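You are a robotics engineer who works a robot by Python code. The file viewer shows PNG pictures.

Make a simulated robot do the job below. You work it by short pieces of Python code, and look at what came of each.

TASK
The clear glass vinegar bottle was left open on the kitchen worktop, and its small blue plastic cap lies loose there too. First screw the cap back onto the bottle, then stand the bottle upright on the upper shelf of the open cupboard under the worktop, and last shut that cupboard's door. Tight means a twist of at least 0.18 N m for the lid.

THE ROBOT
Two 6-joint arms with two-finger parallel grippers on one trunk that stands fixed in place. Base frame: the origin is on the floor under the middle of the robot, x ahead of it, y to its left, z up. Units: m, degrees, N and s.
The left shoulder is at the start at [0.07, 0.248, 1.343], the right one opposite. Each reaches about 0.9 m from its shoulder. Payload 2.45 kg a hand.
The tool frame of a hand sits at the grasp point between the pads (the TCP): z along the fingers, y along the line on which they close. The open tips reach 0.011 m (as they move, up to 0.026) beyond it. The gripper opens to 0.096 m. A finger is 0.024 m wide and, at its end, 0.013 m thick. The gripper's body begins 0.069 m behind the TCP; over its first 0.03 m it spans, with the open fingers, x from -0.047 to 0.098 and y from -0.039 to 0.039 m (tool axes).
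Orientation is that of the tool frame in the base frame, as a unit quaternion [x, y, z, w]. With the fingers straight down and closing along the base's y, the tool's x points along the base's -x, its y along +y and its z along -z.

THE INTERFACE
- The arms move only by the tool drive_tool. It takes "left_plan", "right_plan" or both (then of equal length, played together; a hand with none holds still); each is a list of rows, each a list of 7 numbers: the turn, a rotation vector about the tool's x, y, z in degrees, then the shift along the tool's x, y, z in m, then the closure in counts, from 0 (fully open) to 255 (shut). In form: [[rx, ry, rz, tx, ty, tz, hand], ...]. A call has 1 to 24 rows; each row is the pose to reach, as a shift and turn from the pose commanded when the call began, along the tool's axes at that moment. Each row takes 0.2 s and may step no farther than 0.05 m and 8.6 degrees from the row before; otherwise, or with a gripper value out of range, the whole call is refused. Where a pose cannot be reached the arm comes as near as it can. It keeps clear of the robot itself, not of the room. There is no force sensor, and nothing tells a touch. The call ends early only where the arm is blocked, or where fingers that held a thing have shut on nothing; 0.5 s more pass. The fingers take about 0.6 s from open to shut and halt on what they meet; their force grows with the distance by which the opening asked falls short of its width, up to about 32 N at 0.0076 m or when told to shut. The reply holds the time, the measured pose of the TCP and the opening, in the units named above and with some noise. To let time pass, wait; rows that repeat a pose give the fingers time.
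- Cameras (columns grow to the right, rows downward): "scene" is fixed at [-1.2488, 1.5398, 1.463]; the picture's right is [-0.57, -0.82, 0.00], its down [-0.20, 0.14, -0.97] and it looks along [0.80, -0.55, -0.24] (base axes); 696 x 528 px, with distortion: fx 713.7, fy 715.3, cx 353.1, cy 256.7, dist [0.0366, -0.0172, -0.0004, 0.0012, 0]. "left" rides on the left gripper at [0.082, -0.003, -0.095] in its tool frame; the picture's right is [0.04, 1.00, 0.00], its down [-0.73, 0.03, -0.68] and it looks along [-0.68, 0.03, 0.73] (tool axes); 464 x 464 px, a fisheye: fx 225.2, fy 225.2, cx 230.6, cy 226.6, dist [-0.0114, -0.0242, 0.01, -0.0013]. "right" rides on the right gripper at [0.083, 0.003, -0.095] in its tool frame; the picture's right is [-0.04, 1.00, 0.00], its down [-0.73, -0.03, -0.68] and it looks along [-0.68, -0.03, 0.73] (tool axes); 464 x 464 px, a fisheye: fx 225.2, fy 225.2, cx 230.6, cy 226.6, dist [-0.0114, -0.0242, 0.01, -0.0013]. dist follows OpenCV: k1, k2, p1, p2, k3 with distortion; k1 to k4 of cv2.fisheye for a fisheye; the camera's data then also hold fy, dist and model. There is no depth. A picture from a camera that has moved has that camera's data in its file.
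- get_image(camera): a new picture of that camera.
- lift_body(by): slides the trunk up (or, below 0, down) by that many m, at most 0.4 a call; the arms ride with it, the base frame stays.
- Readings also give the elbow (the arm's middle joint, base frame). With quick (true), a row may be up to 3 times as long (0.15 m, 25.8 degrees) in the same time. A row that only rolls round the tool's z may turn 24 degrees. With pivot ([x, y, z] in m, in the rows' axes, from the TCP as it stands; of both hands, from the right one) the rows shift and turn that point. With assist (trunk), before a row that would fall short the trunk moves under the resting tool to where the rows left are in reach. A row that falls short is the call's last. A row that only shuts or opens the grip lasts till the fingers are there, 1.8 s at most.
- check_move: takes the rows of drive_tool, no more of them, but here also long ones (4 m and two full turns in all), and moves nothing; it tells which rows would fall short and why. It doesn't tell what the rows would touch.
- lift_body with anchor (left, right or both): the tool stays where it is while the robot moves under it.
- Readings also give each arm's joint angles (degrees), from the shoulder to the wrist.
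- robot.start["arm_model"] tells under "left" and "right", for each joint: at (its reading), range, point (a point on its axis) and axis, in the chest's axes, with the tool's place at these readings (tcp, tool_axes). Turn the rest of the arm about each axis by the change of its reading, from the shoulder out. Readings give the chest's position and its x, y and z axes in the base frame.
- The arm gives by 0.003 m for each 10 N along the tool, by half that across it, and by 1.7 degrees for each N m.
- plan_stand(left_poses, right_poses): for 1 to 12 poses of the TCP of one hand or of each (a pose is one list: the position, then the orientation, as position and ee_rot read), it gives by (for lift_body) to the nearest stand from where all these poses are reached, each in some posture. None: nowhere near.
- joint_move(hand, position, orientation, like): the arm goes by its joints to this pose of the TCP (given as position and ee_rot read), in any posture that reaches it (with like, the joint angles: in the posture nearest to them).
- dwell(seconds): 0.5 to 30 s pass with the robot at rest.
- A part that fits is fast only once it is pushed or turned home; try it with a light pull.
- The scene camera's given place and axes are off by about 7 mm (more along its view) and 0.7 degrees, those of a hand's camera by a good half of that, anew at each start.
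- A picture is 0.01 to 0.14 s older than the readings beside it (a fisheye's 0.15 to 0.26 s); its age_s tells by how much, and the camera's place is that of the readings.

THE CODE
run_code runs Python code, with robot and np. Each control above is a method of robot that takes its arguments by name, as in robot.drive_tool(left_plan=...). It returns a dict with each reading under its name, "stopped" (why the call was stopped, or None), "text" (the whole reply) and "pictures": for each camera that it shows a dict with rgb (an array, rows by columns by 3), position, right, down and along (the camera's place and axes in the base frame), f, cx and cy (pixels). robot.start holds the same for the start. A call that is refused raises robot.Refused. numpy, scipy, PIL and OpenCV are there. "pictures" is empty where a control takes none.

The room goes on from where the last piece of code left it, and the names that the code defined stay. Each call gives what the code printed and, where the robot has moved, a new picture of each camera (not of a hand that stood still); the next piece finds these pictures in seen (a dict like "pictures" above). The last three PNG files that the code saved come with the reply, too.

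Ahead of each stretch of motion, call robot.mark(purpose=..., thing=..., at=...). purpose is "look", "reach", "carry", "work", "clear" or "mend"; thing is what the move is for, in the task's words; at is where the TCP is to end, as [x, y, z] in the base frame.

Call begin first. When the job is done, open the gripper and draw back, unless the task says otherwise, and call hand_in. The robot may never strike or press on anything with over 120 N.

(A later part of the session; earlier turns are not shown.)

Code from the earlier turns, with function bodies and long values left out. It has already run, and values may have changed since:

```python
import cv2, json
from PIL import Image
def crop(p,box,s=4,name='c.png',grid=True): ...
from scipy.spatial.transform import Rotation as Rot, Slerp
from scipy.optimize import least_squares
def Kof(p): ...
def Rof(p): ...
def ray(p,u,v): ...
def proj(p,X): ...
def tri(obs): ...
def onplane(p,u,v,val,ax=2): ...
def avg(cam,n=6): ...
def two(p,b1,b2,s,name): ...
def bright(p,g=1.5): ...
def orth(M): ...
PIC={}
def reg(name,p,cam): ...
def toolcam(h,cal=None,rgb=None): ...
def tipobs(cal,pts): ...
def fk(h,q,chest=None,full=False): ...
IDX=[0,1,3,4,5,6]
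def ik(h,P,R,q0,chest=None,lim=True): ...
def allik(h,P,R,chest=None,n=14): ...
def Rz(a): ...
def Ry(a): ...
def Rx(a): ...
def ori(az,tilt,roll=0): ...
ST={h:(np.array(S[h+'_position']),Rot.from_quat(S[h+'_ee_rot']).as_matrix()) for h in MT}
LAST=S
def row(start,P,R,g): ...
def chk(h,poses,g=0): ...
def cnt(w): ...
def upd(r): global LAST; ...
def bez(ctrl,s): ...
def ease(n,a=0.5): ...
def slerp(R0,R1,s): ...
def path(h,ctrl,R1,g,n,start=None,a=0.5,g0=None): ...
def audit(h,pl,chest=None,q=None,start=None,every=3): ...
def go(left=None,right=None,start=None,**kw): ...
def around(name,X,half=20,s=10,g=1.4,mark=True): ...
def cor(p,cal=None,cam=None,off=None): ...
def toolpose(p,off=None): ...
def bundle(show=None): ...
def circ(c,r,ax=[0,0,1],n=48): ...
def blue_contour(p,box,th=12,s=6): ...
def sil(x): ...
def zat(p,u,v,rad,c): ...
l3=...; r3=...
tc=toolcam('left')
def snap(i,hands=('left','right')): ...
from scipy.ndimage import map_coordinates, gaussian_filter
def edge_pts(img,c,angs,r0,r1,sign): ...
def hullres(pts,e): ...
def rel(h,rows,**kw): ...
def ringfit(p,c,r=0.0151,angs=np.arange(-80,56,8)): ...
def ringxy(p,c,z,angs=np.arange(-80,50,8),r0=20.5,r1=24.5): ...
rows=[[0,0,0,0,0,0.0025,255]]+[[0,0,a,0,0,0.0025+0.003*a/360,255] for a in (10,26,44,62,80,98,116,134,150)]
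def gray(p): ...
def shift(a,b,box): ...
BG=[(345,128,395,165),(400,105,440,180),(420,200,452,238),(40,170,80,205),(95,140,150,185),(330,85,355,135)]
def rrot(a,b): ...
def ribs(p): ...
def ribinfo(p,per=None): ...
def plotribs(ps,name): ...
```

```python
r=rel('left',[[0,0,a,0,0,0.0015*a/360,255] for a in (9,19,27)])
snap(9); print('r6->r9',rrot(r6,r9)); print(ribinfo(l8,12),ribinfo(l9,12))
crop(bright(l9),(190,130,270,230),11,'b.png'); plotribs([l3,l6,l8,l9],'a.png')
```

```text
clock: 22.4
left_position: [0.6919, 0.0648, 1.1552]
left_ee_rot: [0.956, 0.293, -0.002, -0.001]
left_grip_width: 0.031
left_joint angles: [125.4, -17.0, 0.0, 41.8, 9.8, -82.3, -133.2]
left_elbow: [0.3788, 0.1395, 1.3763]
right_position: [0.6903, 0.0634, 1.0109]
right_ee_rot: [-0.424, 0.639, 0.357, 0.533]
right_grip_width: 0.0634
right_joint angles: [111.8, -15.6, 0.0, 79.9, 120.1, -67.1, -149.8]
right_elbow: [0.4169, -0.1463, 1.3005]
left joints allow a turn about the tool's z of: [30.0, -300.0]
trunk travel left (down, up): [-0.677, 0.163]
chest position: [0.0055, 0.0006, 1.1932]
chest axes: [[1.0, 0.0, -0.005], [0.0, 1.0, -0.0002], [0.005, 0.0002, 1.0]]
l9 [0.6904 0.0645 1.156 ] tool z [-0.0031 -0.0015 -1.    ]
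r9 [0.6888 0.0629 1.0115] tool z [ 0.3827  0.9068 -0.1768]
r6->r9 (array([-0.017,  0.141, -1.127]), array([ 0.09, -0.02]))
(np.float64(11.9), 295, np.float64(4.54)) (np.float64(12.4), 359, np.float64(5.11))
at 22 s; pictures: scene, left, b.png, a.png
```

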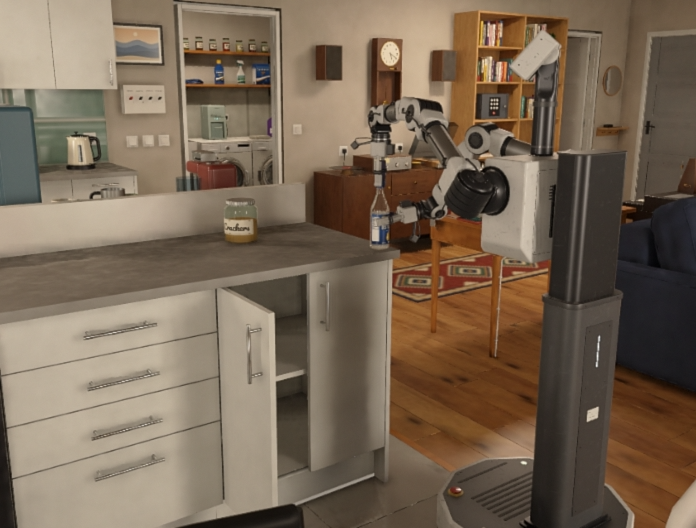

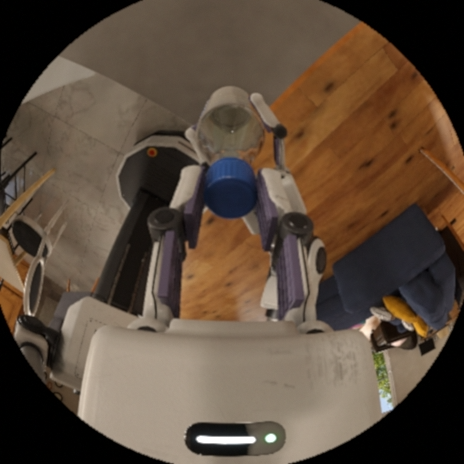

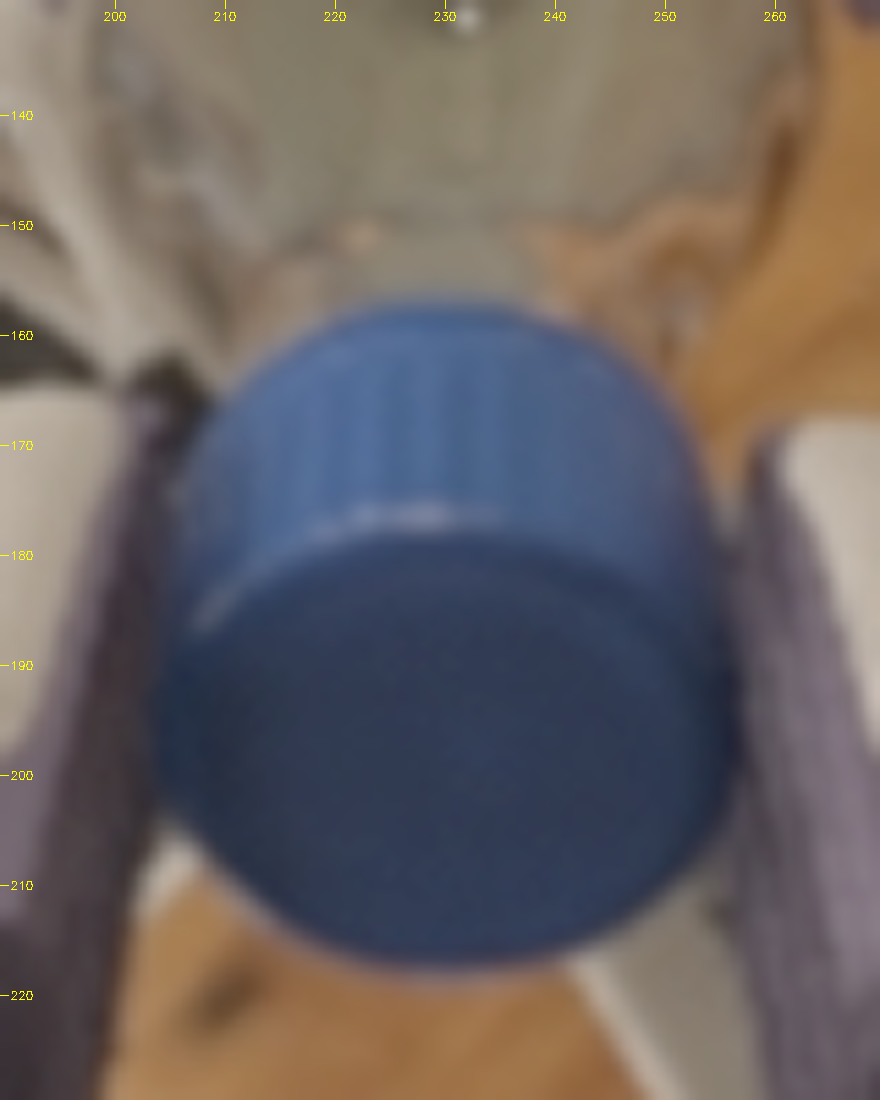

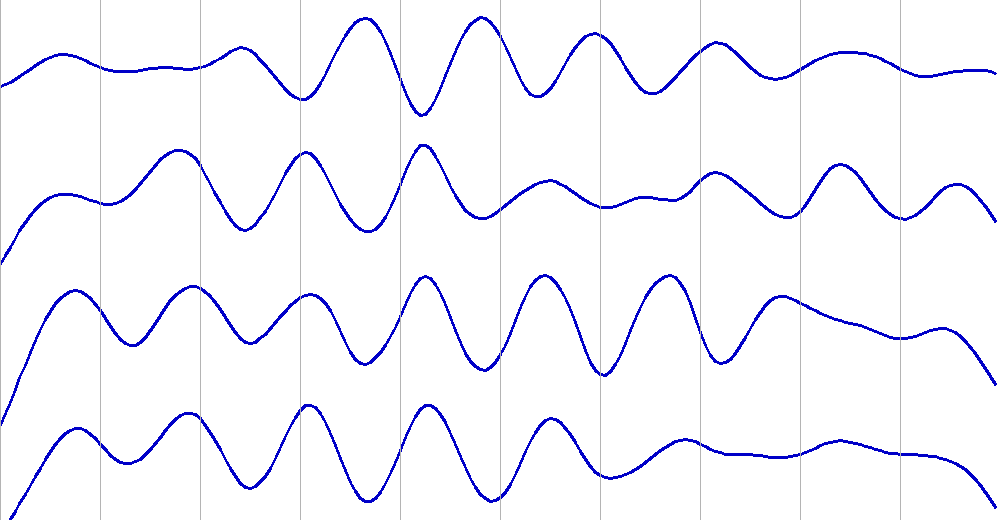

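```python
robot.mark(purpose='work',thing='light pull on the small blue plastic cap',at=[0.691,0.064,1.16])
r=rel('left',[[0,0,0,0,0,-0.004,255]])
snap(10); print('r6->r10',rrot(r6,r10))
Image.fromarray(np.hstack([crop(bright(l9),(190,130,270,230),8,None),crop(bright(l10),(190,130,270,230),8,None)])).save('a.png')
Image.fromarray(np.hstack([crop(bright(s9),(360,160,400,255),10,None),crop(bright(s10),(360,160,400,255),10,None)])).save('b.png')
```

```text
clock: 23.0
left_position: [0.6919, 0.0647, 1.1554]
left_ee_rot: [0.956, 0.293, -0.003, -0.001]
left_grip_width: 0.031
left_joint angles: [125.3, -17.0, 0.0, 41.5, 9.8, -82.7, -133.2]
left_elbow: [0.3802, 0.1397, 1.3779]
right_position: [0.691, 0.0632, 1.011]
right_ee_rot: [-0.424, 0.64, 0.358, 0.533]
right_grip_width: 0.0634
right_joint angles: [112.0, -15.6, 0.0, 80.0, 119.9, -67.0, -149.6]
right_elbow: [0.4176, -0.1481, 1.2981]
left joints allow a turn about the tool's z of: [30.0, -300.0]
trunk travel left (down, up): [-0.677, 0.163]
chest position: [0.0069, -0.0001, 1.1931]
chest axes: [[1.0, 0.0, -0.006], [0.0, 1.0, -0.0001], [0.006, 0.0001, 1.0]]
l10 [0.6896 0.0646 1.1569] tool z [-0.0062 -0.0034 -1.    ]
r10 [0.6899 0.0627 1.0121] tool z [ 0.3818  0.907  -0.1778]
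r6->r10 (array([ 0.036,  0.204, -0.78 ]), array([ 0.13, -0.05]))
at 23 s; pictures: scene, a.png, b.png
```

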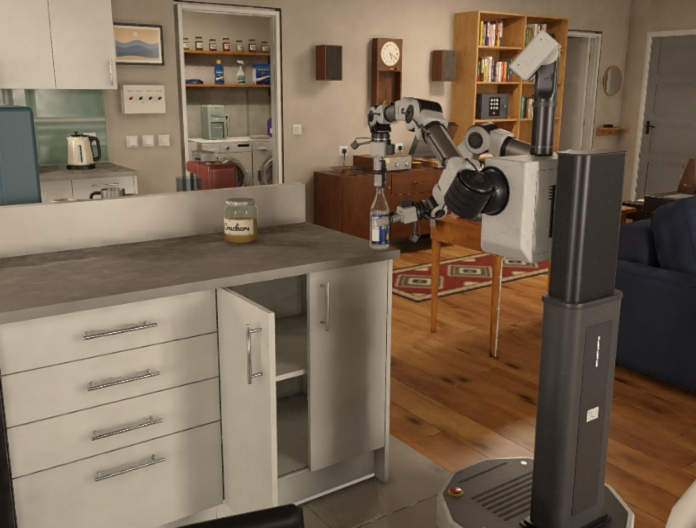

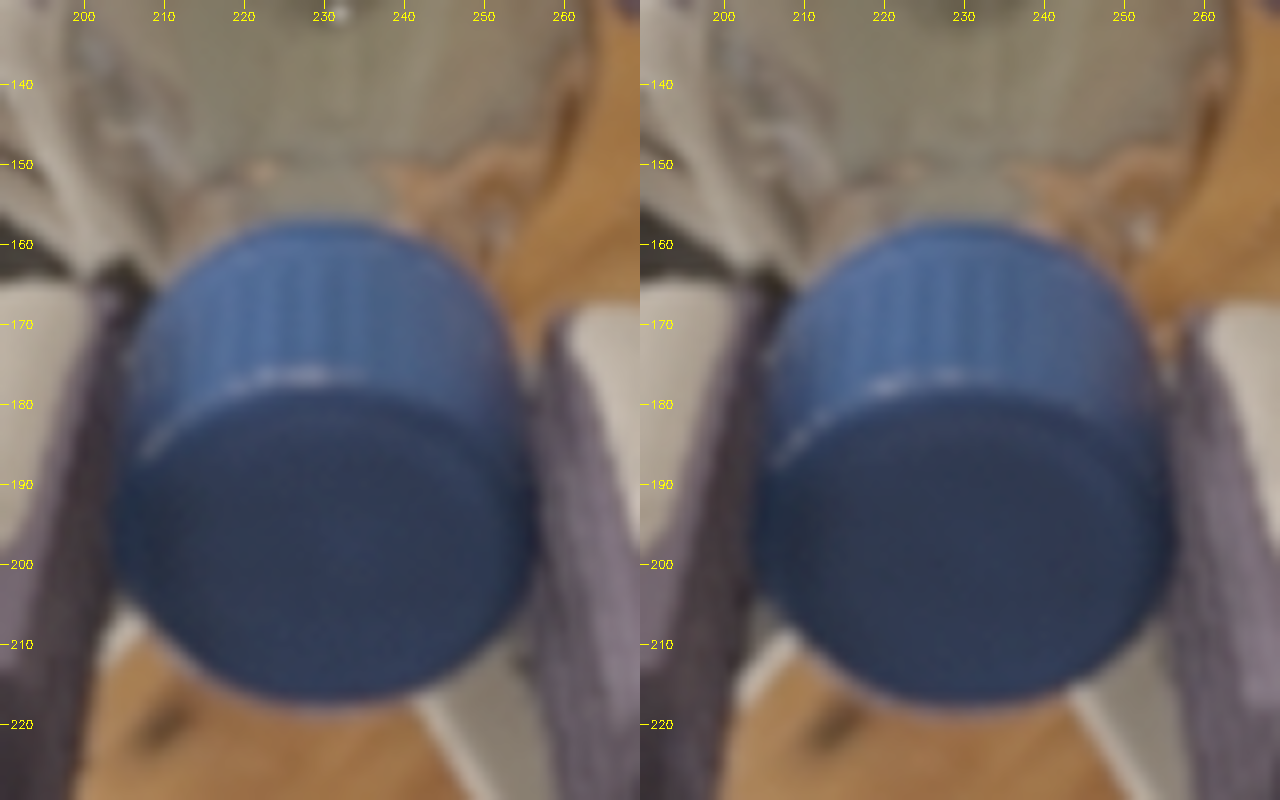

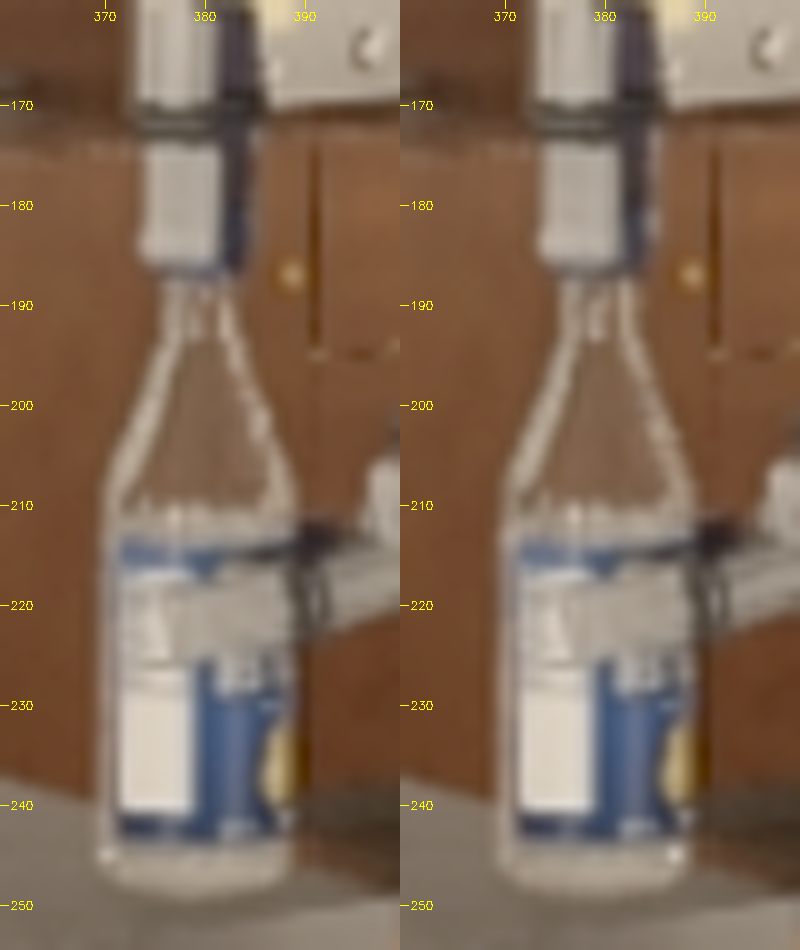

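```python
import itertools
def boxpts(lo,hi,n=4): return np.array(list(itertools.product(*[np.linspace(a,b,n) for a,b in zip(lo,hi)])))
def tipz(w): return np.interp(w,[0,0.03,0.057,0.064,0.096],[0.027,0.028,0.023,0.021,0.011])
def handpts(w):
    t=tipz(w); d={}
    d['finger']=np.vstack([boxpts([-.012,w/2,t-.045],[.012,w/2+.014,t])*[1,s,1] for s in(1,-1)])
    d['knuckle']=np.vstack([boxpts([-.015,w/2+.002,t-.058],[.015,w/2+.02,t-.04],3)*[1,s,1] for s in(1,-1)])
    d['body']=boxpts([-.047,-.039,-.13],[.03,.039,-.069],6)
    d['cam']=boxpts([.06,-.022,-.118],[.102,.022,-.072])
    d['wrist']=boxpts([-.045,-.045,-.26],[.045,.045,-.13],5)
    return d
def sdbox(P,lo,hi):
    q=np.maximum(np.array(lo)-P,P-np.array(hi)); return np.linalg.norm(np.maximum(q,0),axis=1)+np.minimum(q.max(1),0)
WT=0.908; HINGE=np.array([0.668,0.687,0])
def botr(h): return np.interp(h,[0,0.135,0.19,0.24],[0.032,0.032,0.015,0.015])
def sdbot(P,b):
    h=P[:,2]-b[2]; dr=np.linalg.norm(P[:,:2]-b[:2],axis=1)-botr(h); dz=np.maximum(h-0.24,-h); return np.where((dr>0)&(dz>0),np.hypot(dr,dz),np.maximum(dr,dz))
def world(P,phi=90,bot=None):
    Q=(P-HINGE)@Rz(-phi)
    d={'worktop':sdbox(P,[.631,.017,.876],[1.25,2,WT]),'rcab':sdbox(P,[.668,.02,0],[1.25,.372,.876]),'lcab':sdbox(P,[.668,.668,0],[1.25,2,.876]),
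       'shelf':sdbox(P,[.70,.36,.50],[1.25,.67,.521]),'rail':sdbox(P,[.686,.36,.85],[1.25,.67,.876]),'rhandle':sdbox(P,[.622,.311,.668],[.668,.325,.838]),
       'door':sdbox(Q,[0,-.323,.148],[.018,0,.876]),'handle':sdbox(Q,[-.047,-.285,.668],[0,-.271,.84]),'drawerh':sdbox(P,[.62,.88,.3],[.668,1.15,.85])}
    if bot is not None: d['bottle']=sdbot(P,np.array(bot))
    return d
def clear(pl,start,bot=None,phi=90,held=None,w=None,lim=0.04):
    best={}; prev=start
    phis=np.broadcast_to(phi,(len(pl),))
    for i,(P,R,g) in enumerate(pl):
        for s in ((0.5,1) if np.isscalar(phi) else (1,)):
            p=prev[0]+(P-prev[0])*s; r=slerp(prev[1],R,s); hp=handpts(w or 0.096*(1-g/255))
            if held is not None: hp['held']=held
            for k,v in hp.items():
                for o,dd in world(p+v@r.T,phis[i],bot).items():
                    if dd.min()<best.get((k,o),(9,))[0]: best[(k,o)]=(round(float(dd.min()),3),i)
        prev=(P,R)
    print({k:v for k,v in best.items() if v[0]<lim})
B0=np.array([0.690,0.063,WT]); G=np.array([0.690,0.063,1.005]); RG=ori(-38,72,0)
p0,R0=ST['left']; pr0,Rr0=ST['right']
PRE=G-0.085*RG[:,2]
N=20
plL=[(p0,R0,cnt(0.06)),(p0+[0,0,0.022],R0,cnt(0.08))]+path('left',[[0.675,0.075,1.215],[0.575,0.15,1.19],[0.585,0.145,1.05],PRE],RG,0,N,start=(p0+[0,0,0.022],R0),g0=cnt(0.08),a=0.3)
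RR1=ori(55,70,0); PARK=np.array([0.59,-0.17,1.06])
plR=[(pr0,Rr0,255),(pr0,Rr0,0)]+path('right',[pr0-0.15*Rr0[:,2],PARK],Rr0,0,10,g0=0,a=1.0); plR+=[plR[-1]]*(len(plL)-len(plR))
q=audit('left',plL,every=2); audit('right',plR[:12])
clear(plL[2:],plL[1][:2],B0); clear(plR[2:],plR[1][:2],B0)
q=audit('left',[(G,RG,0)],q=q,start=(PRE,RG)); clear([(G,RG,0)],(PRE,RG),B0)
HELD=(np.vstack([circ(B0+[0,0,h],botr(h),n=12) for h in np.linspace(0,0.24,13)])-G)@RG
RP=ori(-2,72,0); MID=np.array([0.545,0.47,0.97])
pl=path('left',[[0.68,0.07,1.07],[0.53,0.12,1.05],[0.52,0.33,1.03],MID],RP,255,16,start=(G,RG))
q=audit('left',pl,q=q,start=(G,RG)); clear(pl[1:],pl[0][:2],held=HELD,w=0.064)
M2=MID-[0,0,0.25]; PL=np.array([0.79,0.515,0.521+0.097])
pl=path('left',[[0.55,0.50,0.64],[0.66,0.515,0.645],PL+[0,0,0.02]],RP,255,12,start=(M2,RP))
q=audit('left',pl,chest=0.943,q=q,start=(M2,RP),every=2); clear(pl,(M2,RP),held=HELD,w=0.064,lim=0.07)
```

```text
left 0 [0.692 0.065 1.155] [ 124.  -17.    0.   39.    9.  -84. -133.] 0.0 elbow [0.39 0.14 1.37]
left 2 [0.689 0.067 1.182] [ 126.  -16.    0.   39.   12.  -86. -131.] 0.0 elbow [0.38 0.15 1.38]
left 4 [0.677 0.075 1.19 ] [ 132.  -13.    0.   50.   19.  -80. -128.] 0.0 elbow [0.36 0.16 1.41]
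left 6 [0.66  0.087 1.191] [ 138.  -10.    0.   63.   27.  -71. -126.] 0.0 elbow [0.34 0.18 1.45]
left 8 [0.64  0.102 1.182] [ 143.   -7.    0.   78.   36.  -61. -127.] 0.0 elbow [0.32 0.2  1.47]
left 10 [0.621 0.116 1.163] [ 146.   -3.    0.   91.   47.  -52. -132.] 0.0 elbow [0.31 0.23 1.49]
left 12 [0.607 0.127 1.136] [ 146.    1.    0.  102.   64.  -44. -142.] 0.0 elbow [0.3  0.26 1.49]
left 14 [0.6   0.132 1.105] [ 144.    4.    0.  111.   87.  -41. -157.] 0.0 elbow [0.32 0.28 1.48]
left 16 [0.602 0.132 1.074] [ 139.    5.    0.  116.  109.  -46. -171.] 0.0 elbow [0.34 0.28 1.46]
left 17 [0.605 0.129 1.061] [ 136.    4.    0.  117.  116.  -49. -172.] 5.5 elbow [0.35 0.27 1.44]
left 18 [0.609 0.126 1.05 ] [ 134.    3.    0.  117.  123.  -53. -172.] 10.1 elbow [0.36 0.27 1.43]
left 19 [0.615 0.122 1.041] [ 132.    1.    0.  117.  130.  -57. -172.] 10.7 elbow [0.37 0.25 1.42]
left 20 [0.62  0.117 1.035] [ 130.   -2.    0.  118.  136.  -61. -172.] 7.3 elbow [0.38 0.24 1.41]
left 21 [0.626 0.113 1.031] [ 128.   -4.    0.  118.  142.  -66. -172.] 0.4 elbow [0.39 0.22 1.4 ]
max step 0.022 7.07
right 0 [0.691 0.063 1.011] [ 111.  -15.    0.   79.  119.  -67. -149.] 0.0 elbow [ 0.42 -0.15  1.3 ]
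right 3 [0.679 0.035 1.016] [ 114.  -12.    0.   84.  117.  -69. -151.] 0.0 elbow [ 0.42 -0.17  1.31]
right 6 [ 0.637 -0.063  1.037] [ 120.    1.    0.   98.  107.  -72. -159.] 0.0 elbow [ 0.41 -0.25  1.35]
right 9 [ 0.599 -0.149  1.055] [ 125.   16.    0.  106.   93.  -69. -162.] 0.0 elbow [ 0.38 -0.35  1.38]
right 11 [ 0.59 -0.17  1.06] [ 127.   21.    0.  107.   89.  -67. -162.] 0.0 elbow [ 0.37 -0.38  1.38]
max step 0.0392 0
{('finger', 'bottle'): (0.029, 0)}
{('finger', 'bottle'): (0.015, 0), ('knuckle', 'bottle'): (0.025, 0), ('body', 'bottle'): (0.037, 0), ('cam', 'worktop'): (0.035, 0)}
left 0 [0.69  0.063 1.005] [ 121.  -11.    0.  102.  146.  -59. -165.] 0.0 elbow [0.4  0.18 1.36]
max step 0.085 0
{('finger', 'bottle'): (0.016, 0), ('knuckle', 'bottle'): (0.023, 0), ('body', 'bottle'): (0.028, 0), ('cam', 'worktop'): (0.023, 0)}
left 0 [0.687 0.064 1.014] [ 122.  -12.    0.  104.  148.  -59. -164.] 0.0 elbow [0.4  0.17 1.36]
left 3 [0.656 0.083 1.039] [ 129.  -14.    0.  114.  156.  -63. -166.] 0.0 elbow [0.37 0.16 1.4 ]
left 6 [0.595 0.145 1.045] [ 133.  -10.    0.  130.  162.  -71. -172.] 6.5 elbow [0.36 0.18 1.42]
left 7 [0.576 0.178 1.042] [ 134.   -7.    0.  134.  164.  -73. -172.] 25.9 elbow [0.36 0.2  1.43]
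left 8 [0.56  0.217 1.037] [ 134.   -3.    0.  136.  164.  -73. -172.] 51.8 elbow [0.36 0.23 1.43]
left 9 [0.547 0.259 1.029] [ 133.    2.    0.  137.  164.  -73. -172.] 81.2 elbow [0.37 0.26 1.43]
left 10 [0.54  0.303 1.02 ] [ 129.    8.    0.  136.  164.  -76. -172.] 109.9 elbow [0.38 0.3  1.4 ]
left 11 [0.536 0.346 1.01 ] [ 124.   14.    0.  132.  164.  -80. -172.] 133.6 elbow [0.39 0.34 1.37]
left 12 [0.536 0.386 0.999] [ 118.   19.    0.  128.  164.  -84. -172.] 150.0 elbow [0.4  0.37 1.33]
left 15 [0.545 0.47  0.97 ] [ 161.  105.    0.  122.   -0.   30. -106.] 0.0 elbow [0.07 0.61 1.09]
max step 0.0454 2.8
{('cam', 'worktop'): (0.039, 0), ('held', 'worktop'): (0.014, 0)}
left 0 [0.547 0.475 0.708] [ 162.  108.    0.  121.    2.   29. -110.] 0.0 elbow [0.06 0.6  0.82]
left 2 [0.56  0.486 0.681] [ 167.  117.    0.  115.   12.   26. -129.] 0.0 elbow [0.06 0.58 0.77]
left 3 [0.575 0.493 0.669] [ 170.  121.    0.  111.   19.   24. -140.] 3.4 elbow [0.07 0.57 0.74]
left 4 [0.595 0.499 0.659] [ 170.  122.    0.  108.   21.   21. -142.] 22.0 elbow [0.07 0.57 0.74]
left 5 [0.621 0.504 0.652] [ 170.  122.    0.  106.   22.   19. -144.] 46.4 elbow [0.07 0.57 0.74]
left 6 [0.65  0.508 0.647] [ 170.  122.    0.  105.   24.   17. -145.] 74.9 elbow [0.07 0.57 0.74]
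left 7 [0.682 0.511 0.644] [ 170.  122.    0.  103.   25.   15. -146.] 106.0 elbow [0.07 0.57 0.74]
left 8 [0.714 0.513 0.642] [ 170.  121.    0.  103.   25.   14. -146.] 137.4 elbow [0.07 0.57 0.75]
left 9 [0.744 0.514 0.64 ] [ 170.  121.    0.  102.   25.   14. -145.] 167.0 elbow [0.07 0.57 0.75]
left 10 [0.77  0.515 0.639] [ 170.  120.    0.  102.   25.   13. -145.] 192.7 elbow [0.07 0.57 0.75]
left 11 [0.79  0.515 0.638] [ 170.  120.    0.  102.   25.   13. -145.] 212.4 elbow [0.07 0.57 0.75]
max step 0.0322 0
{('cam', 'shelf'): (0.043, 11), ('held', 'shelf'): (0.02, 11), ('held', 'rail'): (0.062, 7)}
at 23 s; pictures: none, as the robot has not moved
```

```python
MO=np.array([0.004,0.002,-0.002]); CH=1.1931
q0=np.array(LAST['left_joint angles']); print(fk('left',q0,CH)[0]-p0, np.degrees(Rot.from_matrix(fk('left',q0,CH)[1]@R0.T).as_rotvec()))
RG=ori(-35,72,0); PRE=G-0.085*RG[:,2]
qa,_=ik('left',p0+[0,0,0.022]-MO,R0,q0,CH); qb,e=ik('left',PRE-MO,RG,[128,-4,0,118,-38,66,8],CH); print(qa,qb,e)
def wristpath(ctrl,qa,qb,n,a=0.25):
    out=[]; x=qa[[0,1,3]]
    for s in ease(n,a):
        P=bez(ctrl,s); q=qa+(qb-qa)*s
        def f(x):
            q[[0,1,3]]=x; return (fk('left',q,CH)[0]+MO-P)*1000
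        x=least_squares(f,x).x; q[[0,1,3]]=x; out.append((P,fk('left',q,CH)[1],q.copy(),s))
    return out
wp=wristpath([p0+[0,0,0.022],[0.675,0.075,1.215],[0.575,0.15,1.19],[0.585,0.14,1.05],PRE],qa,qb,20)
for w in wp: print(w[0].round(3),w[2].round(0),w[1][:,2].round(2))
plL=[(p0,R0,cnt(0.06)),(p0+[0,0,0.022],R0,cnt(0.08))]+[(w[0],w[1],cnt(0.08)*max(0,1-4*w[3])) for w in wp]
print('max rot',max(np.degrees(Rot.from_matrix(a[1].T@b[1]).magnitude()) for a,b in zip(plL[:-1],plL[1:])))
clear(plL[2:],plL[1][:2],B0,lim=0.06)
print(robot.check_move(left_plan=[row(ST['left'],*p) for p in plL+[(G,RG,0),(MID,RP,0)]])['text'])
q=audit('left',[(G,RG,0)],q=qb,start=(PRE,RG))
HELD=(np.vstack([circ(B0+[0,0,h],botr(h),n=12) for h in np.linspace(0,0.24,13)])-G)@RG
pl=path('left',[[0.68,0.07,1.07],[0.53,0.12,1.05],[0.52,0.33,1.03],MID],RP,255,16,start=(G,RG))
q=audit('left',pl,q=q,start=(G,RG)); clear(pl[1:],pl[0][:2],held=HELD,w=0.064)
pl=path('left',[[0.55,0.50,0.64],[0.66,0.515,0.645],PL+[0,0,0.02]],RP,255,12,start=(M2,RP))
q=audit('left',pl,chest=0.943,q=q,start=(M2,RP),every=2); clear(pl,(M2,RP),held=HELD,w=0.064,lim=0.07)
```

```text
[-0.0069 -0.001   0.0044] [-0.0105 -0.3699 -0.0301]
[ 123.7192  -16.5678    0.       34.8494    9.1849  -88.1389 -132.3832] [128.2154  -6.3876   0.     119.9176 -32.5275  67.0894   8.0813] 5.735439109902139e-12
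[0.689 0.067 1.183] [ 128.  -18.    0.   43.    8.  -82. -127.] [ 0.06  0.05 -1.  ]
[0.683 0.07  1.187] [ 133.  -20.    0.   50.    6.  -75. -121.] [ 0.12  0.1  -0.99]
[0.677 0.075 1.19 ] [ 138.  -22.    0.   58.    4.  -68. -114.] [ 0.2   0.16 -0.97]
[0.669 0.081 1.191] [ 142.  -24.    0.   67.    2.  -61. -108.] [ 0.28  0.22 -0.94]
[0.659 0.088 1.191] [ 146.  -27.    0.   74.   -0.  -53. -101.] [ 0.36  0.28 -0.89]
[0.649 0.095 1.187] [150. -30.   0.  82.  -2. -45. -93.] [ 0.44  0.32 -0.84]
[0.639 0.102 1.182] [153. -33.   0.  90.  -5. -36. -86.] [ 0.51  0.36 -0.78]
[0.63  0.109 1.174] [156. -36.   0.  97.  -7. -28. -78.] [ 0.58  0.38 -0.72]
[0.621 0.115 1.163] [158. -39.   0. 103.  -9. -19. -70.] [ 0.64  0.38 -0.67]
[0.613 0.121 1.151] [158. -41.   0. 109. -12. -11. -62.] [ 0.69  0.35 -0.64]
[0.607 0.125 1.136] [158. -41.   0. 114. -14.  -2. -54.] [ 0.72  0.29 -0.63]
[0.602 0.128 1.121] [157. -39.   0. 118. -16.   7. -46.] [ 0.74  0.2  -0.64]
[0.6   0.13  1.106] [155. -34.   0. 121. -19.  15. -39.] [ 0.75  0.08 -0.65]
[0.599 0.13  1.09 ] [152. -28.   0. 123. -21.  24. -31.] [ 0.75 -0.04 -0.66]
[0.601 0.128 1.075] [148. -23.   0. 124. -23.  32. -24.] [ 0.75 -0.16 -0.64]
[0.603 0.126 1.062] [144. -17.   0. 124. -25.  40. -17.] [ 0.75 -0.27 -0.6 ]
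[0.607 0.123 1.051] [140. -13.   0. 124. -27.  47. -10.] [ 0.76 -0.36 -0.54]
[0.612 0.118 1.042] [136. -10.   0. 123. -29.  54.  -3.] [ 0.77 -0.44 -0.47]
[0.618 0.114 1.035] [132.  -8.   0. 122. -31.  61.   3.] [ 0.77 -0.5  -0.39]
[0.624 0.109 1.031] [128.  -6.   0. 120. -33.  67.   8.] [ 0.78 -0.55 -0.31]
max rot 13.77174538829269
{('finger', 'bottle'): (0.029, 0)}
left hand would fall short: row 4, 5, 6, 7, 8, 9, 10, 11, 12, 13, 14, 15, 16, 17, 18, 19, 20, 21, 22, 24 (row 4: the arm would meet the robot's body; short by 0.007 m and 7.0 degrees; another posture of the arm reaches the last pose; with assist the robot looks for a place from which the rows are in reach)
left 0 [0.69  0.063 1.005] [121. -13.   0. 103. -29.  59.  15.] 0.0 elbow [0.4  0.16 1.36]
max step 0.085 0
left 0 [0.687 0.064 1.014] [123. -13.   0. 105. -28.  59.  15.] 0.0 elbow [0.39 0.16 1.37]
left 3 [0.656 0.083 1.039] [129. -16.   0. 115. -20.  63.  14.] 0.0 elbow [0.37 0.15 1.4 ]
left 6 [0.595 0.145 1.045] [132. -10.   0. 130. -16.  72.   7.] 0.0 elbow [0.36 0.18 1.42]
left 9 [0.547 0.259 1.029] [130.  20.   0. 139. -23.  76. -17.] 0.0 elbow [0.36 0.38 1.4 ]
left 12 [0.536 0.386 0.999] [135.  59.   0. 133. -32.  56. -41.] 0.0 elbow [0.23 0.57 1.31]
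left 15 [0.545 0.47  0.97 ] [139.  75.   0. 122. -35.  42. -48.] 0.0 elbow [0.16 0.61 1.25]
max step 0.0454 2.57
{('held', 'worktop'): (0.014, 0)}
left 0 [0.547 0.475 0.708] [135.  72.   0. 121. -39.  45. -41.] 0.0 elbow [0.18 0.6  1.  ]
left 2 [0.56  0.486 0.681] [125.  63.   0. 115. -45.  52. -27.] 0.0 elbow [0.23 0.58 1.02]
left 4 [0.595 0.499 0.659] [116.  53.   0. 106. -45.  56. -14.] 0.0 elbow [0.29 0.55 1.02]
left 6 [0.65  0.508 0.647] [109.  43.   0.  94. -44.  55.  -2.] 0.0 elbow [0.34 0.51 1.  ]
left 8 [0.714 0.513 0.642] [103.  36.   0.  79. -43.  51.   9.] 0.0 elbow [0.37 0.47 0.98]
left 10 [0.77  0.515 0.639] [ 97.  30.   0.  64. -44.  44.  20.] 0.0 elbow [0.4  0.44 0.95]
left 11 [0.79  0.515 0.638] [ 94.  29.   0.  57. -45.  42.  25.] 0.0 elbow [0.4  0.43 0.94]
max step 0.0322 0
{('cam', 'shelf'): (0.043, 11), ('held', 'shelf'): (0.02, 11), ('held', 'rail'): (0.062, 7)}
at 23 s; pictures: scene
```

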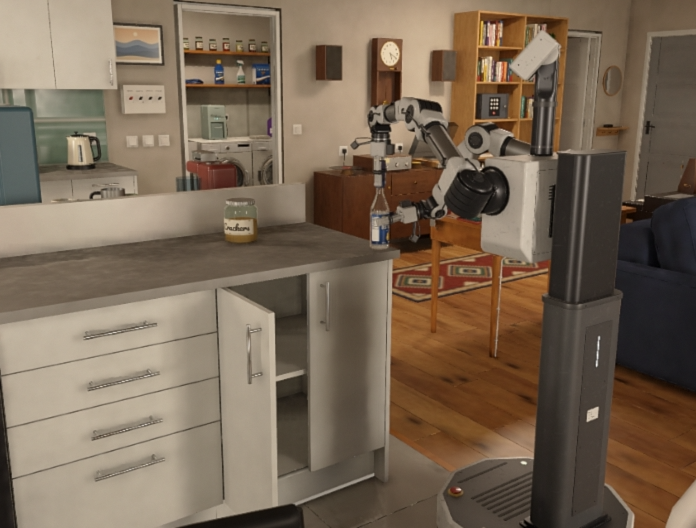

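```python
MO=np.array([0.006,0.001,-0.003])
pc=np.array([0.6908,0.0646,1.1595])   # pose now commanded (4 mm pull)
qa,_=ik('left',pc+[0,0,0.02]-MO,R0,q0,CH); qb,e=ik('left',PRE-MO,RG,[128,-4,0,118,-38,66,8],CH)
def fkm(q,ch=None):
    P,R=fk('left',q,ch or CH); return P+MO,R
HP=np.vstack(list(handpts(0.096).values()))
def jpath(x,ss):
    c1=qa+(qb-qa)/3; c2=qa+2*(qb-qa)/3; c1[IDX]+=x[:6]; c2[IDX]+=x[6:]
    return [bez([qa,c1,c2,qb],s) for s in ss]
ss=np.linspace(0,1,17)
def cost(x):
    Q=jpath(x,ss); F=[fkm(q) for q in Q]; r=list(x*0.03)
    for s,q,(P,R) in zip(ss,Q,F):
        W=P+HP@R.T; need=0.027+0.025*np.sin(np.pi*s)
        r+=[max(0,need-sdbot(W,B0).min())*1000,max(0,-16-q[1])*2,max(0,q[3]-132)]
    for a,b in zip(F[:-1],F[1:]): r+=[np.linalg.norm(a[0]-b[0])*100,np.degrees(Rot.from_matrix(a[1].T@b[1]).magnitude())*0.3]
    return r
sol=least_squares(cost,np.zeros(12),diff_step=None,max_nfev=25); print(sol.x)
fine=np.linspace(0,1,201); F=[fkm(q) for q in jpath(sol.x,fine)]
cum=np.concatenate([[0],np.cumsum([np.degrees(Rot.from_matrix(a[1].T@b[1]).magnitude()) for a,b in zip(F[:-1],F[1:])])]); print('total turn',cum[-1])
N=int(np.ceil(cum[-1]/8.3)); sN=np.interp(np.arange(1,N+1)/N*cum[-1],cum,fine); Q=jpath(sol.x,sN)
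for q in Q: print(fkm(q)[0].round(3),q.round(0),fkm(q)[1][:,2].round(2))
SW=[(*fkm(q),0) for q in Q]
clear(SW,(pc+[0,0,0.02],R0),B0,lim=0.06)
tst=[(pc+[0,0,0.02],R0,0)]+SW+[(MID,RP,0)]
print(len(tst)); print(robot.check_move(left_plan=[row((pc,R0),*p) for p in tst[-24:]])['text'])
```

```text
[12.6565  3.148   9.3975 -1.5045 -1.58   -2.5922 14.0196  1.2411 23.3368  4.9809 -6.7921 -1.7711]
total turn 155.07326453801508
[0.702 0.082 1.174] [ 127.  -16.    0.   41.    7.  -81. -127.] [ 0.06  0.02 -1.  ]
[0.712 0.1   1.167] [ 128.  -15.    0.   47.    5.  -74. -121.] [ 0.13  0.04 -0.99]
[0.72  0.118 1.158] [ 130.  -14.    0.   52.    3.  -67. -114.] [ 0.19  0.07 -0.98]
[0.726 0.136 1.147] [ 132.  -13.    0.   58.    1.  -59. -107.] [ 0.25  0.09 -0.96]
[0.728 0.153 1.135] [133. -13.   0.  64.  -1. -51. -99.] [ 0.31  0.1  -0.94]
[0.728 0.169 1.121] [134. -12.   0.  71.  -3. -42. -91.] [ 0.37  0.12 -0.92]
[0.725 0.182 1.105] [135. -11.   0.  78.  -5. -33. -83.] [ 0.43  0.12 -0.89]
[0.719 0.192 1.089] [136. -10.   0.  84.  -8. -23. -74.] [ 0.49  0.11 -0.87]
[0.711 0.197 1.073] [137. -10.   0.  90. -10. -14. -64.] [ 0.55  0.08 -0.83]
[0.702 0.198 1.058] [137.  -9.   0.  96. -13.  -4. -55.] [ 0.6   0.04 -0.8 ]
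[0.692 0.195 1.045] [137.  -9.   0. 101. -15.   5. -47.] [ 0.64 -0.01 -0.76]
[0.682 0.188 1.035] [136.  -8.   0. 106. -17.  14. -38.] [ 0.69 -0.07 -0.72]
[0.672 0.179 1.027] [135.  -8.   0. 110. -20.  23. -31.] [ 0.72 -0.13 -0.68]
[0.663 0.169 1.023] [135.  -8.   0. 113. -22.  31. -23.] [ 0.75 -0.2  -0.63]
[0.654 0.157 1.02 ] [134.  -7.   0. 115. -24.  39. -16.] [ 0.77 -0.28 -0.58]
[0.646 0.145 1.02 ] [132.  -7.   0. 117. -26.  46. -10.] [ 0.78 -0.35 -0.52]
[0.638 0.132 1.022] [131.  -7.   0. 119. -28.  54.  -4.] [ 0.79 -0.42 -0.46]
[0.631 0.12  1.026] [130.  -6.   0. 120. -30.  61.   2.] [ 0.79 -0.48 -0.39]
[0.624 0.109 1.031] [128.  -6.   0. 120. -33.  67.   8.] [ 0.78 -0.55 -0.31]
{('finger', 'bottle'): (0.032, 0), ('knuckle', 'bottle'): (0.058, 1), ('body', 'bottle'): (0.047, 5)}
21
every row is in reach
at 23 s; pictures: scene
```

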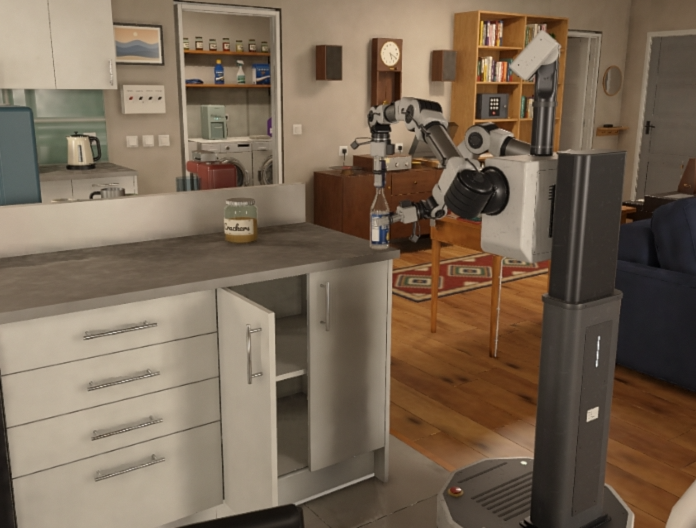

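```python
prc=np.array([0.6888,0.064,1.011]); Rrc=toolpose('r6')[1]
PARK=np.array([0.61,-0.13,1.05])
plL=[(pc,R0,0),(pc+[0.002,0.002,0.022],R0,0)]+SW
plR=[(prc,Rrc,255)]+[(prc,Rrc,0)]*4+path('right',[prc-0.12*Rrc[:,2],PARK],Rrc,0,9,start=(prc,Rrc),g0=0,a=1.0); plR+=[plR[-1]]*(len(plL)-len(plR))
st={'left':(pc,R0),'right':(prc,Rrc)}
t=robot.check_move(left_plan=[row(st['left'],*p) for p in plL],right_plan=[row(st['right'],*p) for p in plR])['text']; print(t)
if 'every row' in t:
    robot.mark(purpose='reach',thing='vinegar bottle',at=G.tolist())
    r=go(plL,plR,start=st)
    snap(11)
    crop(bright(l11),(130,10,330,300),4,'a.png'); crop(bright(r11),(170,60,300,260),5,'b.png'); crop(s11,(320,150,450,270),8,'c.png')
```

```text
every row is in reach
left err [ 0.0029 -0.0001 -0.0011] [ 0.25 -0.47 -0.99]
right err [-0.0016 -0.0004 -0.0013] [-0.05  0.08 -0.22]
clock: 28.9
left_position: [0.6267, 0.1093, 1.0302]
left_ee_rot: [0.252, 0.768, -0.179, 0.562]
left_grip_width: 0.0961
left_joint angles: [127.7, -5.3, 0.0, 119.3, -33.9, 67.2, 7.1]
left_elbow: [0.3838, 0.2113, 1.3989]
right_position: [0.6084, -0.1304, 1.0487]
right_ee_rot: [-0.428, 0.636, 0.36, 0.531]
right_grip_width: 0.0955
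right_joint angles: [123.2, 12.0, 0.0, 103.4, 95.8, -70.6, -161.5]
right_elbow: [0.3935, -0.3288, 1.3707]
left joints allow a turn about the tool's z of: [180.0, -160.0]
right joints allow a turn about the tool's z of: [330.0, -10.0]
trunk travel left (down, up): [-0.677, 0.163]
chest position: [0.0053, -0.0005, 1.1931]
chest axes: [[1.0, 0.0, -0.0043], [0.0, 1.0, 0.0005], [0.0043, -0.0005, 1.0]]
l11 [0.6244 0.1078 1.03  ] tool z [ 0.7744 -0.5552 -0.3034]
r11 [ 0.6097 -0.1303  1.0489] tool z [ 0.3643  0.9147 -0.1748]
at 29 s; pictures: scene, right, left, a.png, b.png, c.png
```

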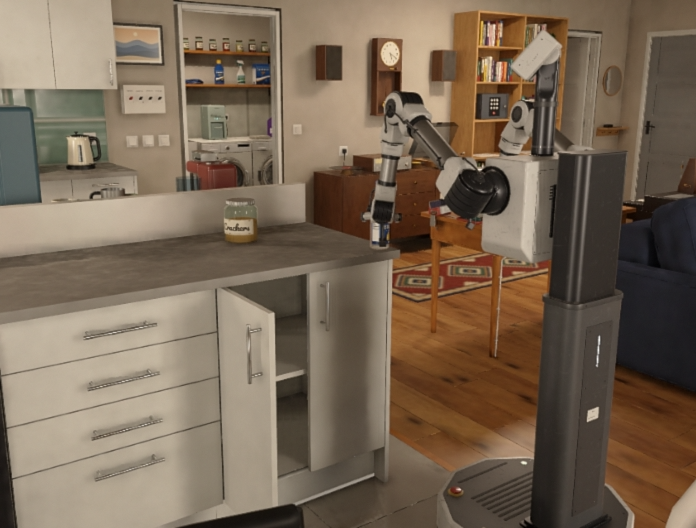

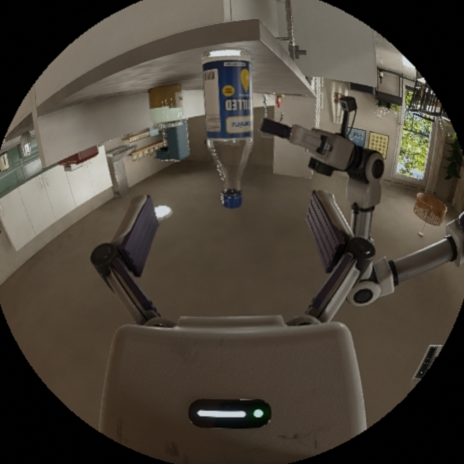

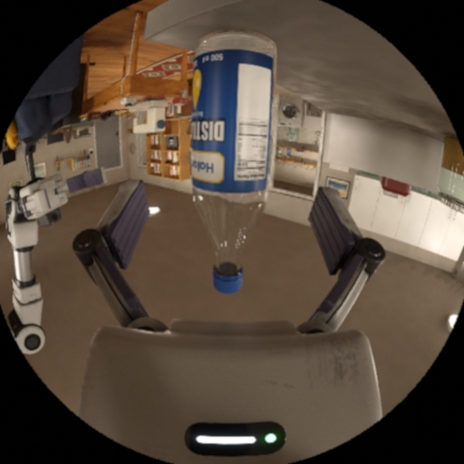

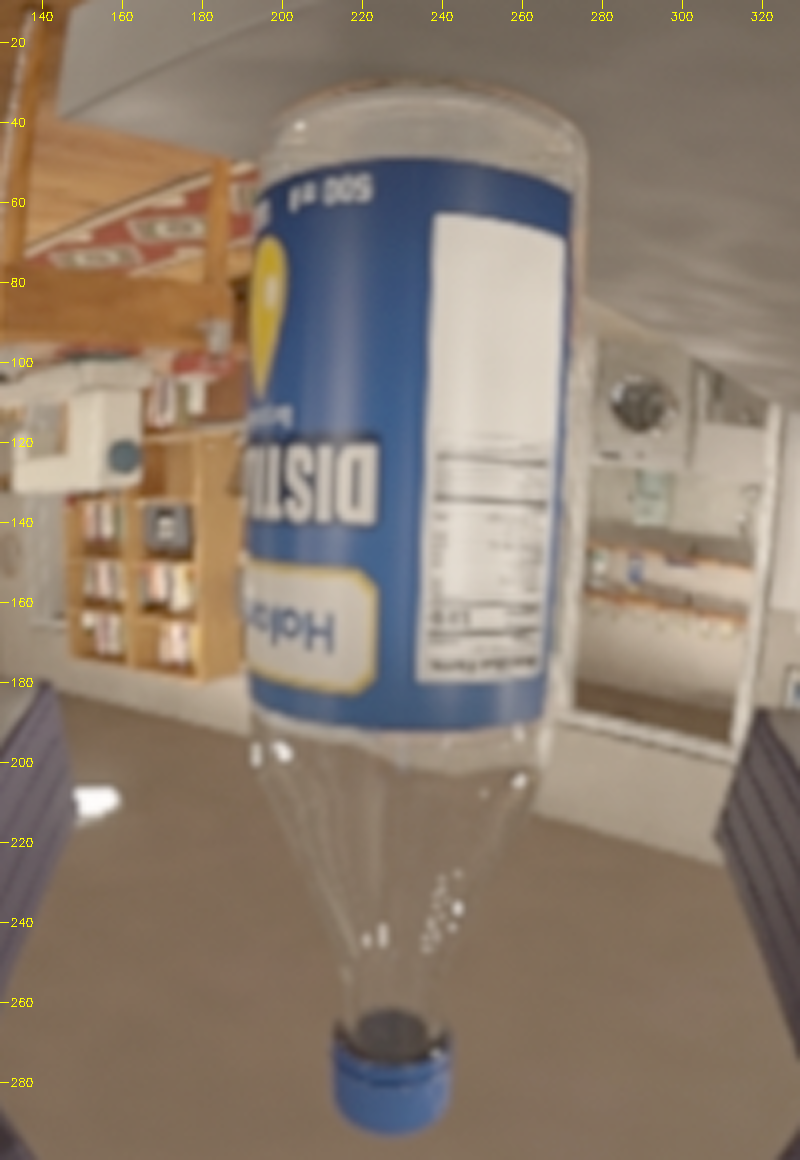

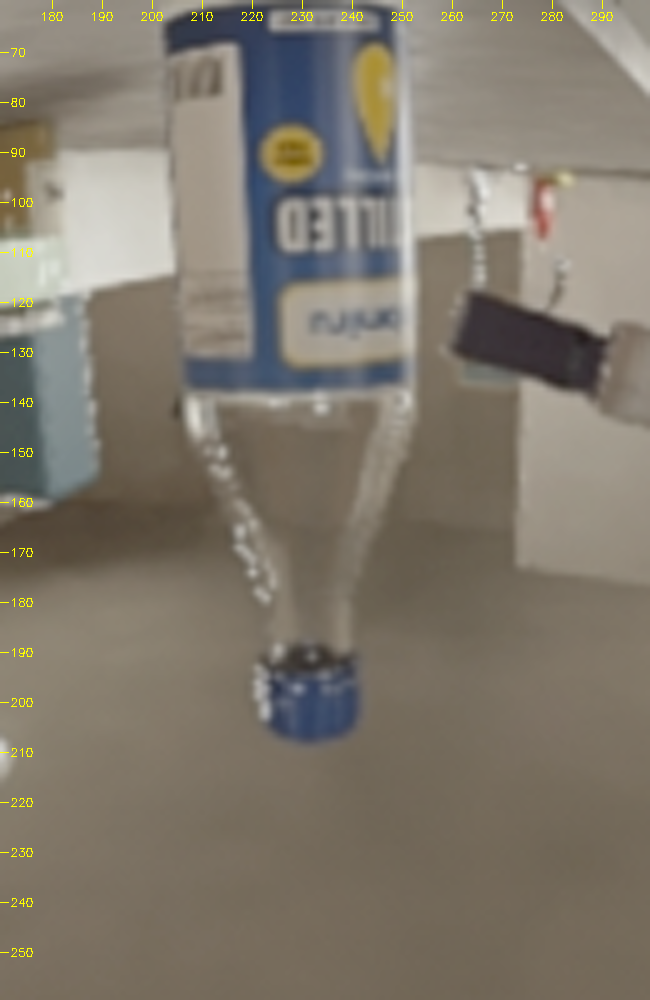

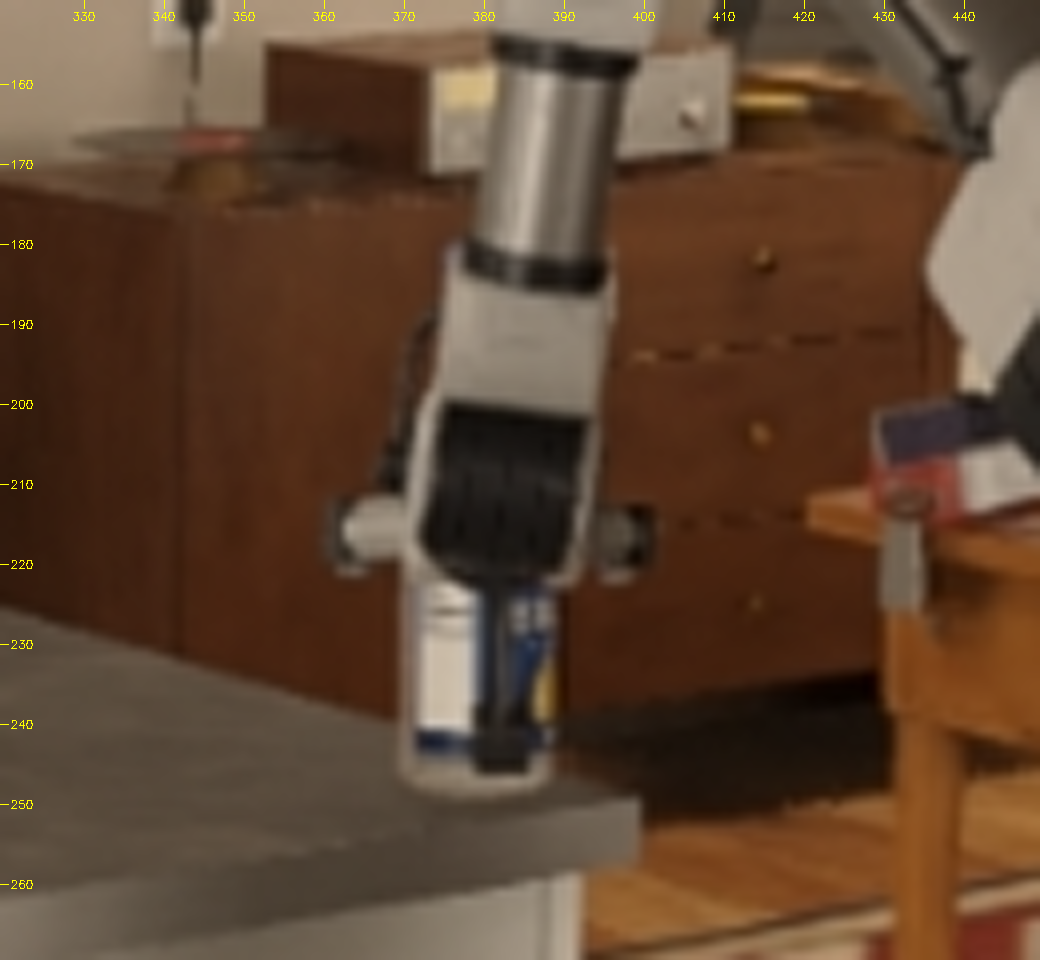

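```python
L=cor('l11'); t,R=toolpose('l11')
cs=[]
for pr in (((194.3,60),(276.5,60)),((191.5,180),(268,180)),((212.7,278),(242.4,278))):
    a=[np.arctan2(*ray(L,*p)[1][[1,0]]) for p in pr]; D=np.linalg.norm(G[:2]-L['position'][:2]); m=np.mean(a)
    cs.append(L['position'][:2]+D*np.array([np.cos(m),np.sin(m)])); print('r',D*np.sin(abs(a[0]-a[1])/2),cs[-1])
print('base',zat(L,235,30,0.028,G))
G=np.array([*np.mean(cs[:2],0),1.005]); G[:2]-=0.0005*RG[:2,2]
ST['left']=(t,R); RG=ori(-35.5,72,0)
if np.linalg.norm(G[:2]-[0.690,0.063])<0.005:
    plL=path('left',[G],RG,cnt(0.088),5)+[(G,RG,cnt(0.072)),(G,RG,cnt(0.062)),(G,RG,255)]
    robot.mark(purpose='reach',thing='vinegar bottle',at=G.tolist())
    r=go(plL); snap(12)
    crop(bright(r12),(170,20,370,220),5,'b.png')
```

```text
r 0.03235489735247741 [0.6896 0.0625]
r 0.03182828554822655 [0.6889 0.0614]
r 0.015394274434728735 [0.6893 0.062 ]
base 0.9115660052166352
left err [0.0018 0.0019 0.0008] [ 0.02  0.3  -0.28]
clock: 31.7
left_position: [0.6907, 0.0641, 1.0058]
left_ee_rot: [0.248, 0.771, -0.181, 0.557]
left_grip_width: 0.0649
left_joint angles: [121.5, -11.9, 0.0, 103.4, -30.8, 59.5, 15.0]
left_elbow: [0.399, 0.1716, 1.3582]
right_position: [0.6083, -0.1295, 1.0472]
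right_ee_rot: [-0.429, 0.635, 0.361, 0.531]
right_grip_width: 0.0955
right_joint angles: [123.2, 12.1, 0.0, 103.6, 95.8, -70.6, -161.7]
right_elbow: [0.3938, -0.3285, 1.3662]
left joints allow a turn about the tool's z of: [180.0, -150.0]
trunk travel left (down, up): [-0.677, 0.163]
chest position: [0.0053, -0.0007, 1.1931]
chest axes: [[1.0, 0.0, -0.0044], [0.0, 1.0, 0.0006], [0.0044, -0.0006, 1.0]]
l12 [0.6896 0.0625 1.0075] tool z [ 0.7729 -0.5541 -0.3093]
r12 [ 0.6091 -0.1319  1.0477] tool z [ 0.3671  0.9137 -0.1745]
at 32 s; pictures: scene, left, b.png
```

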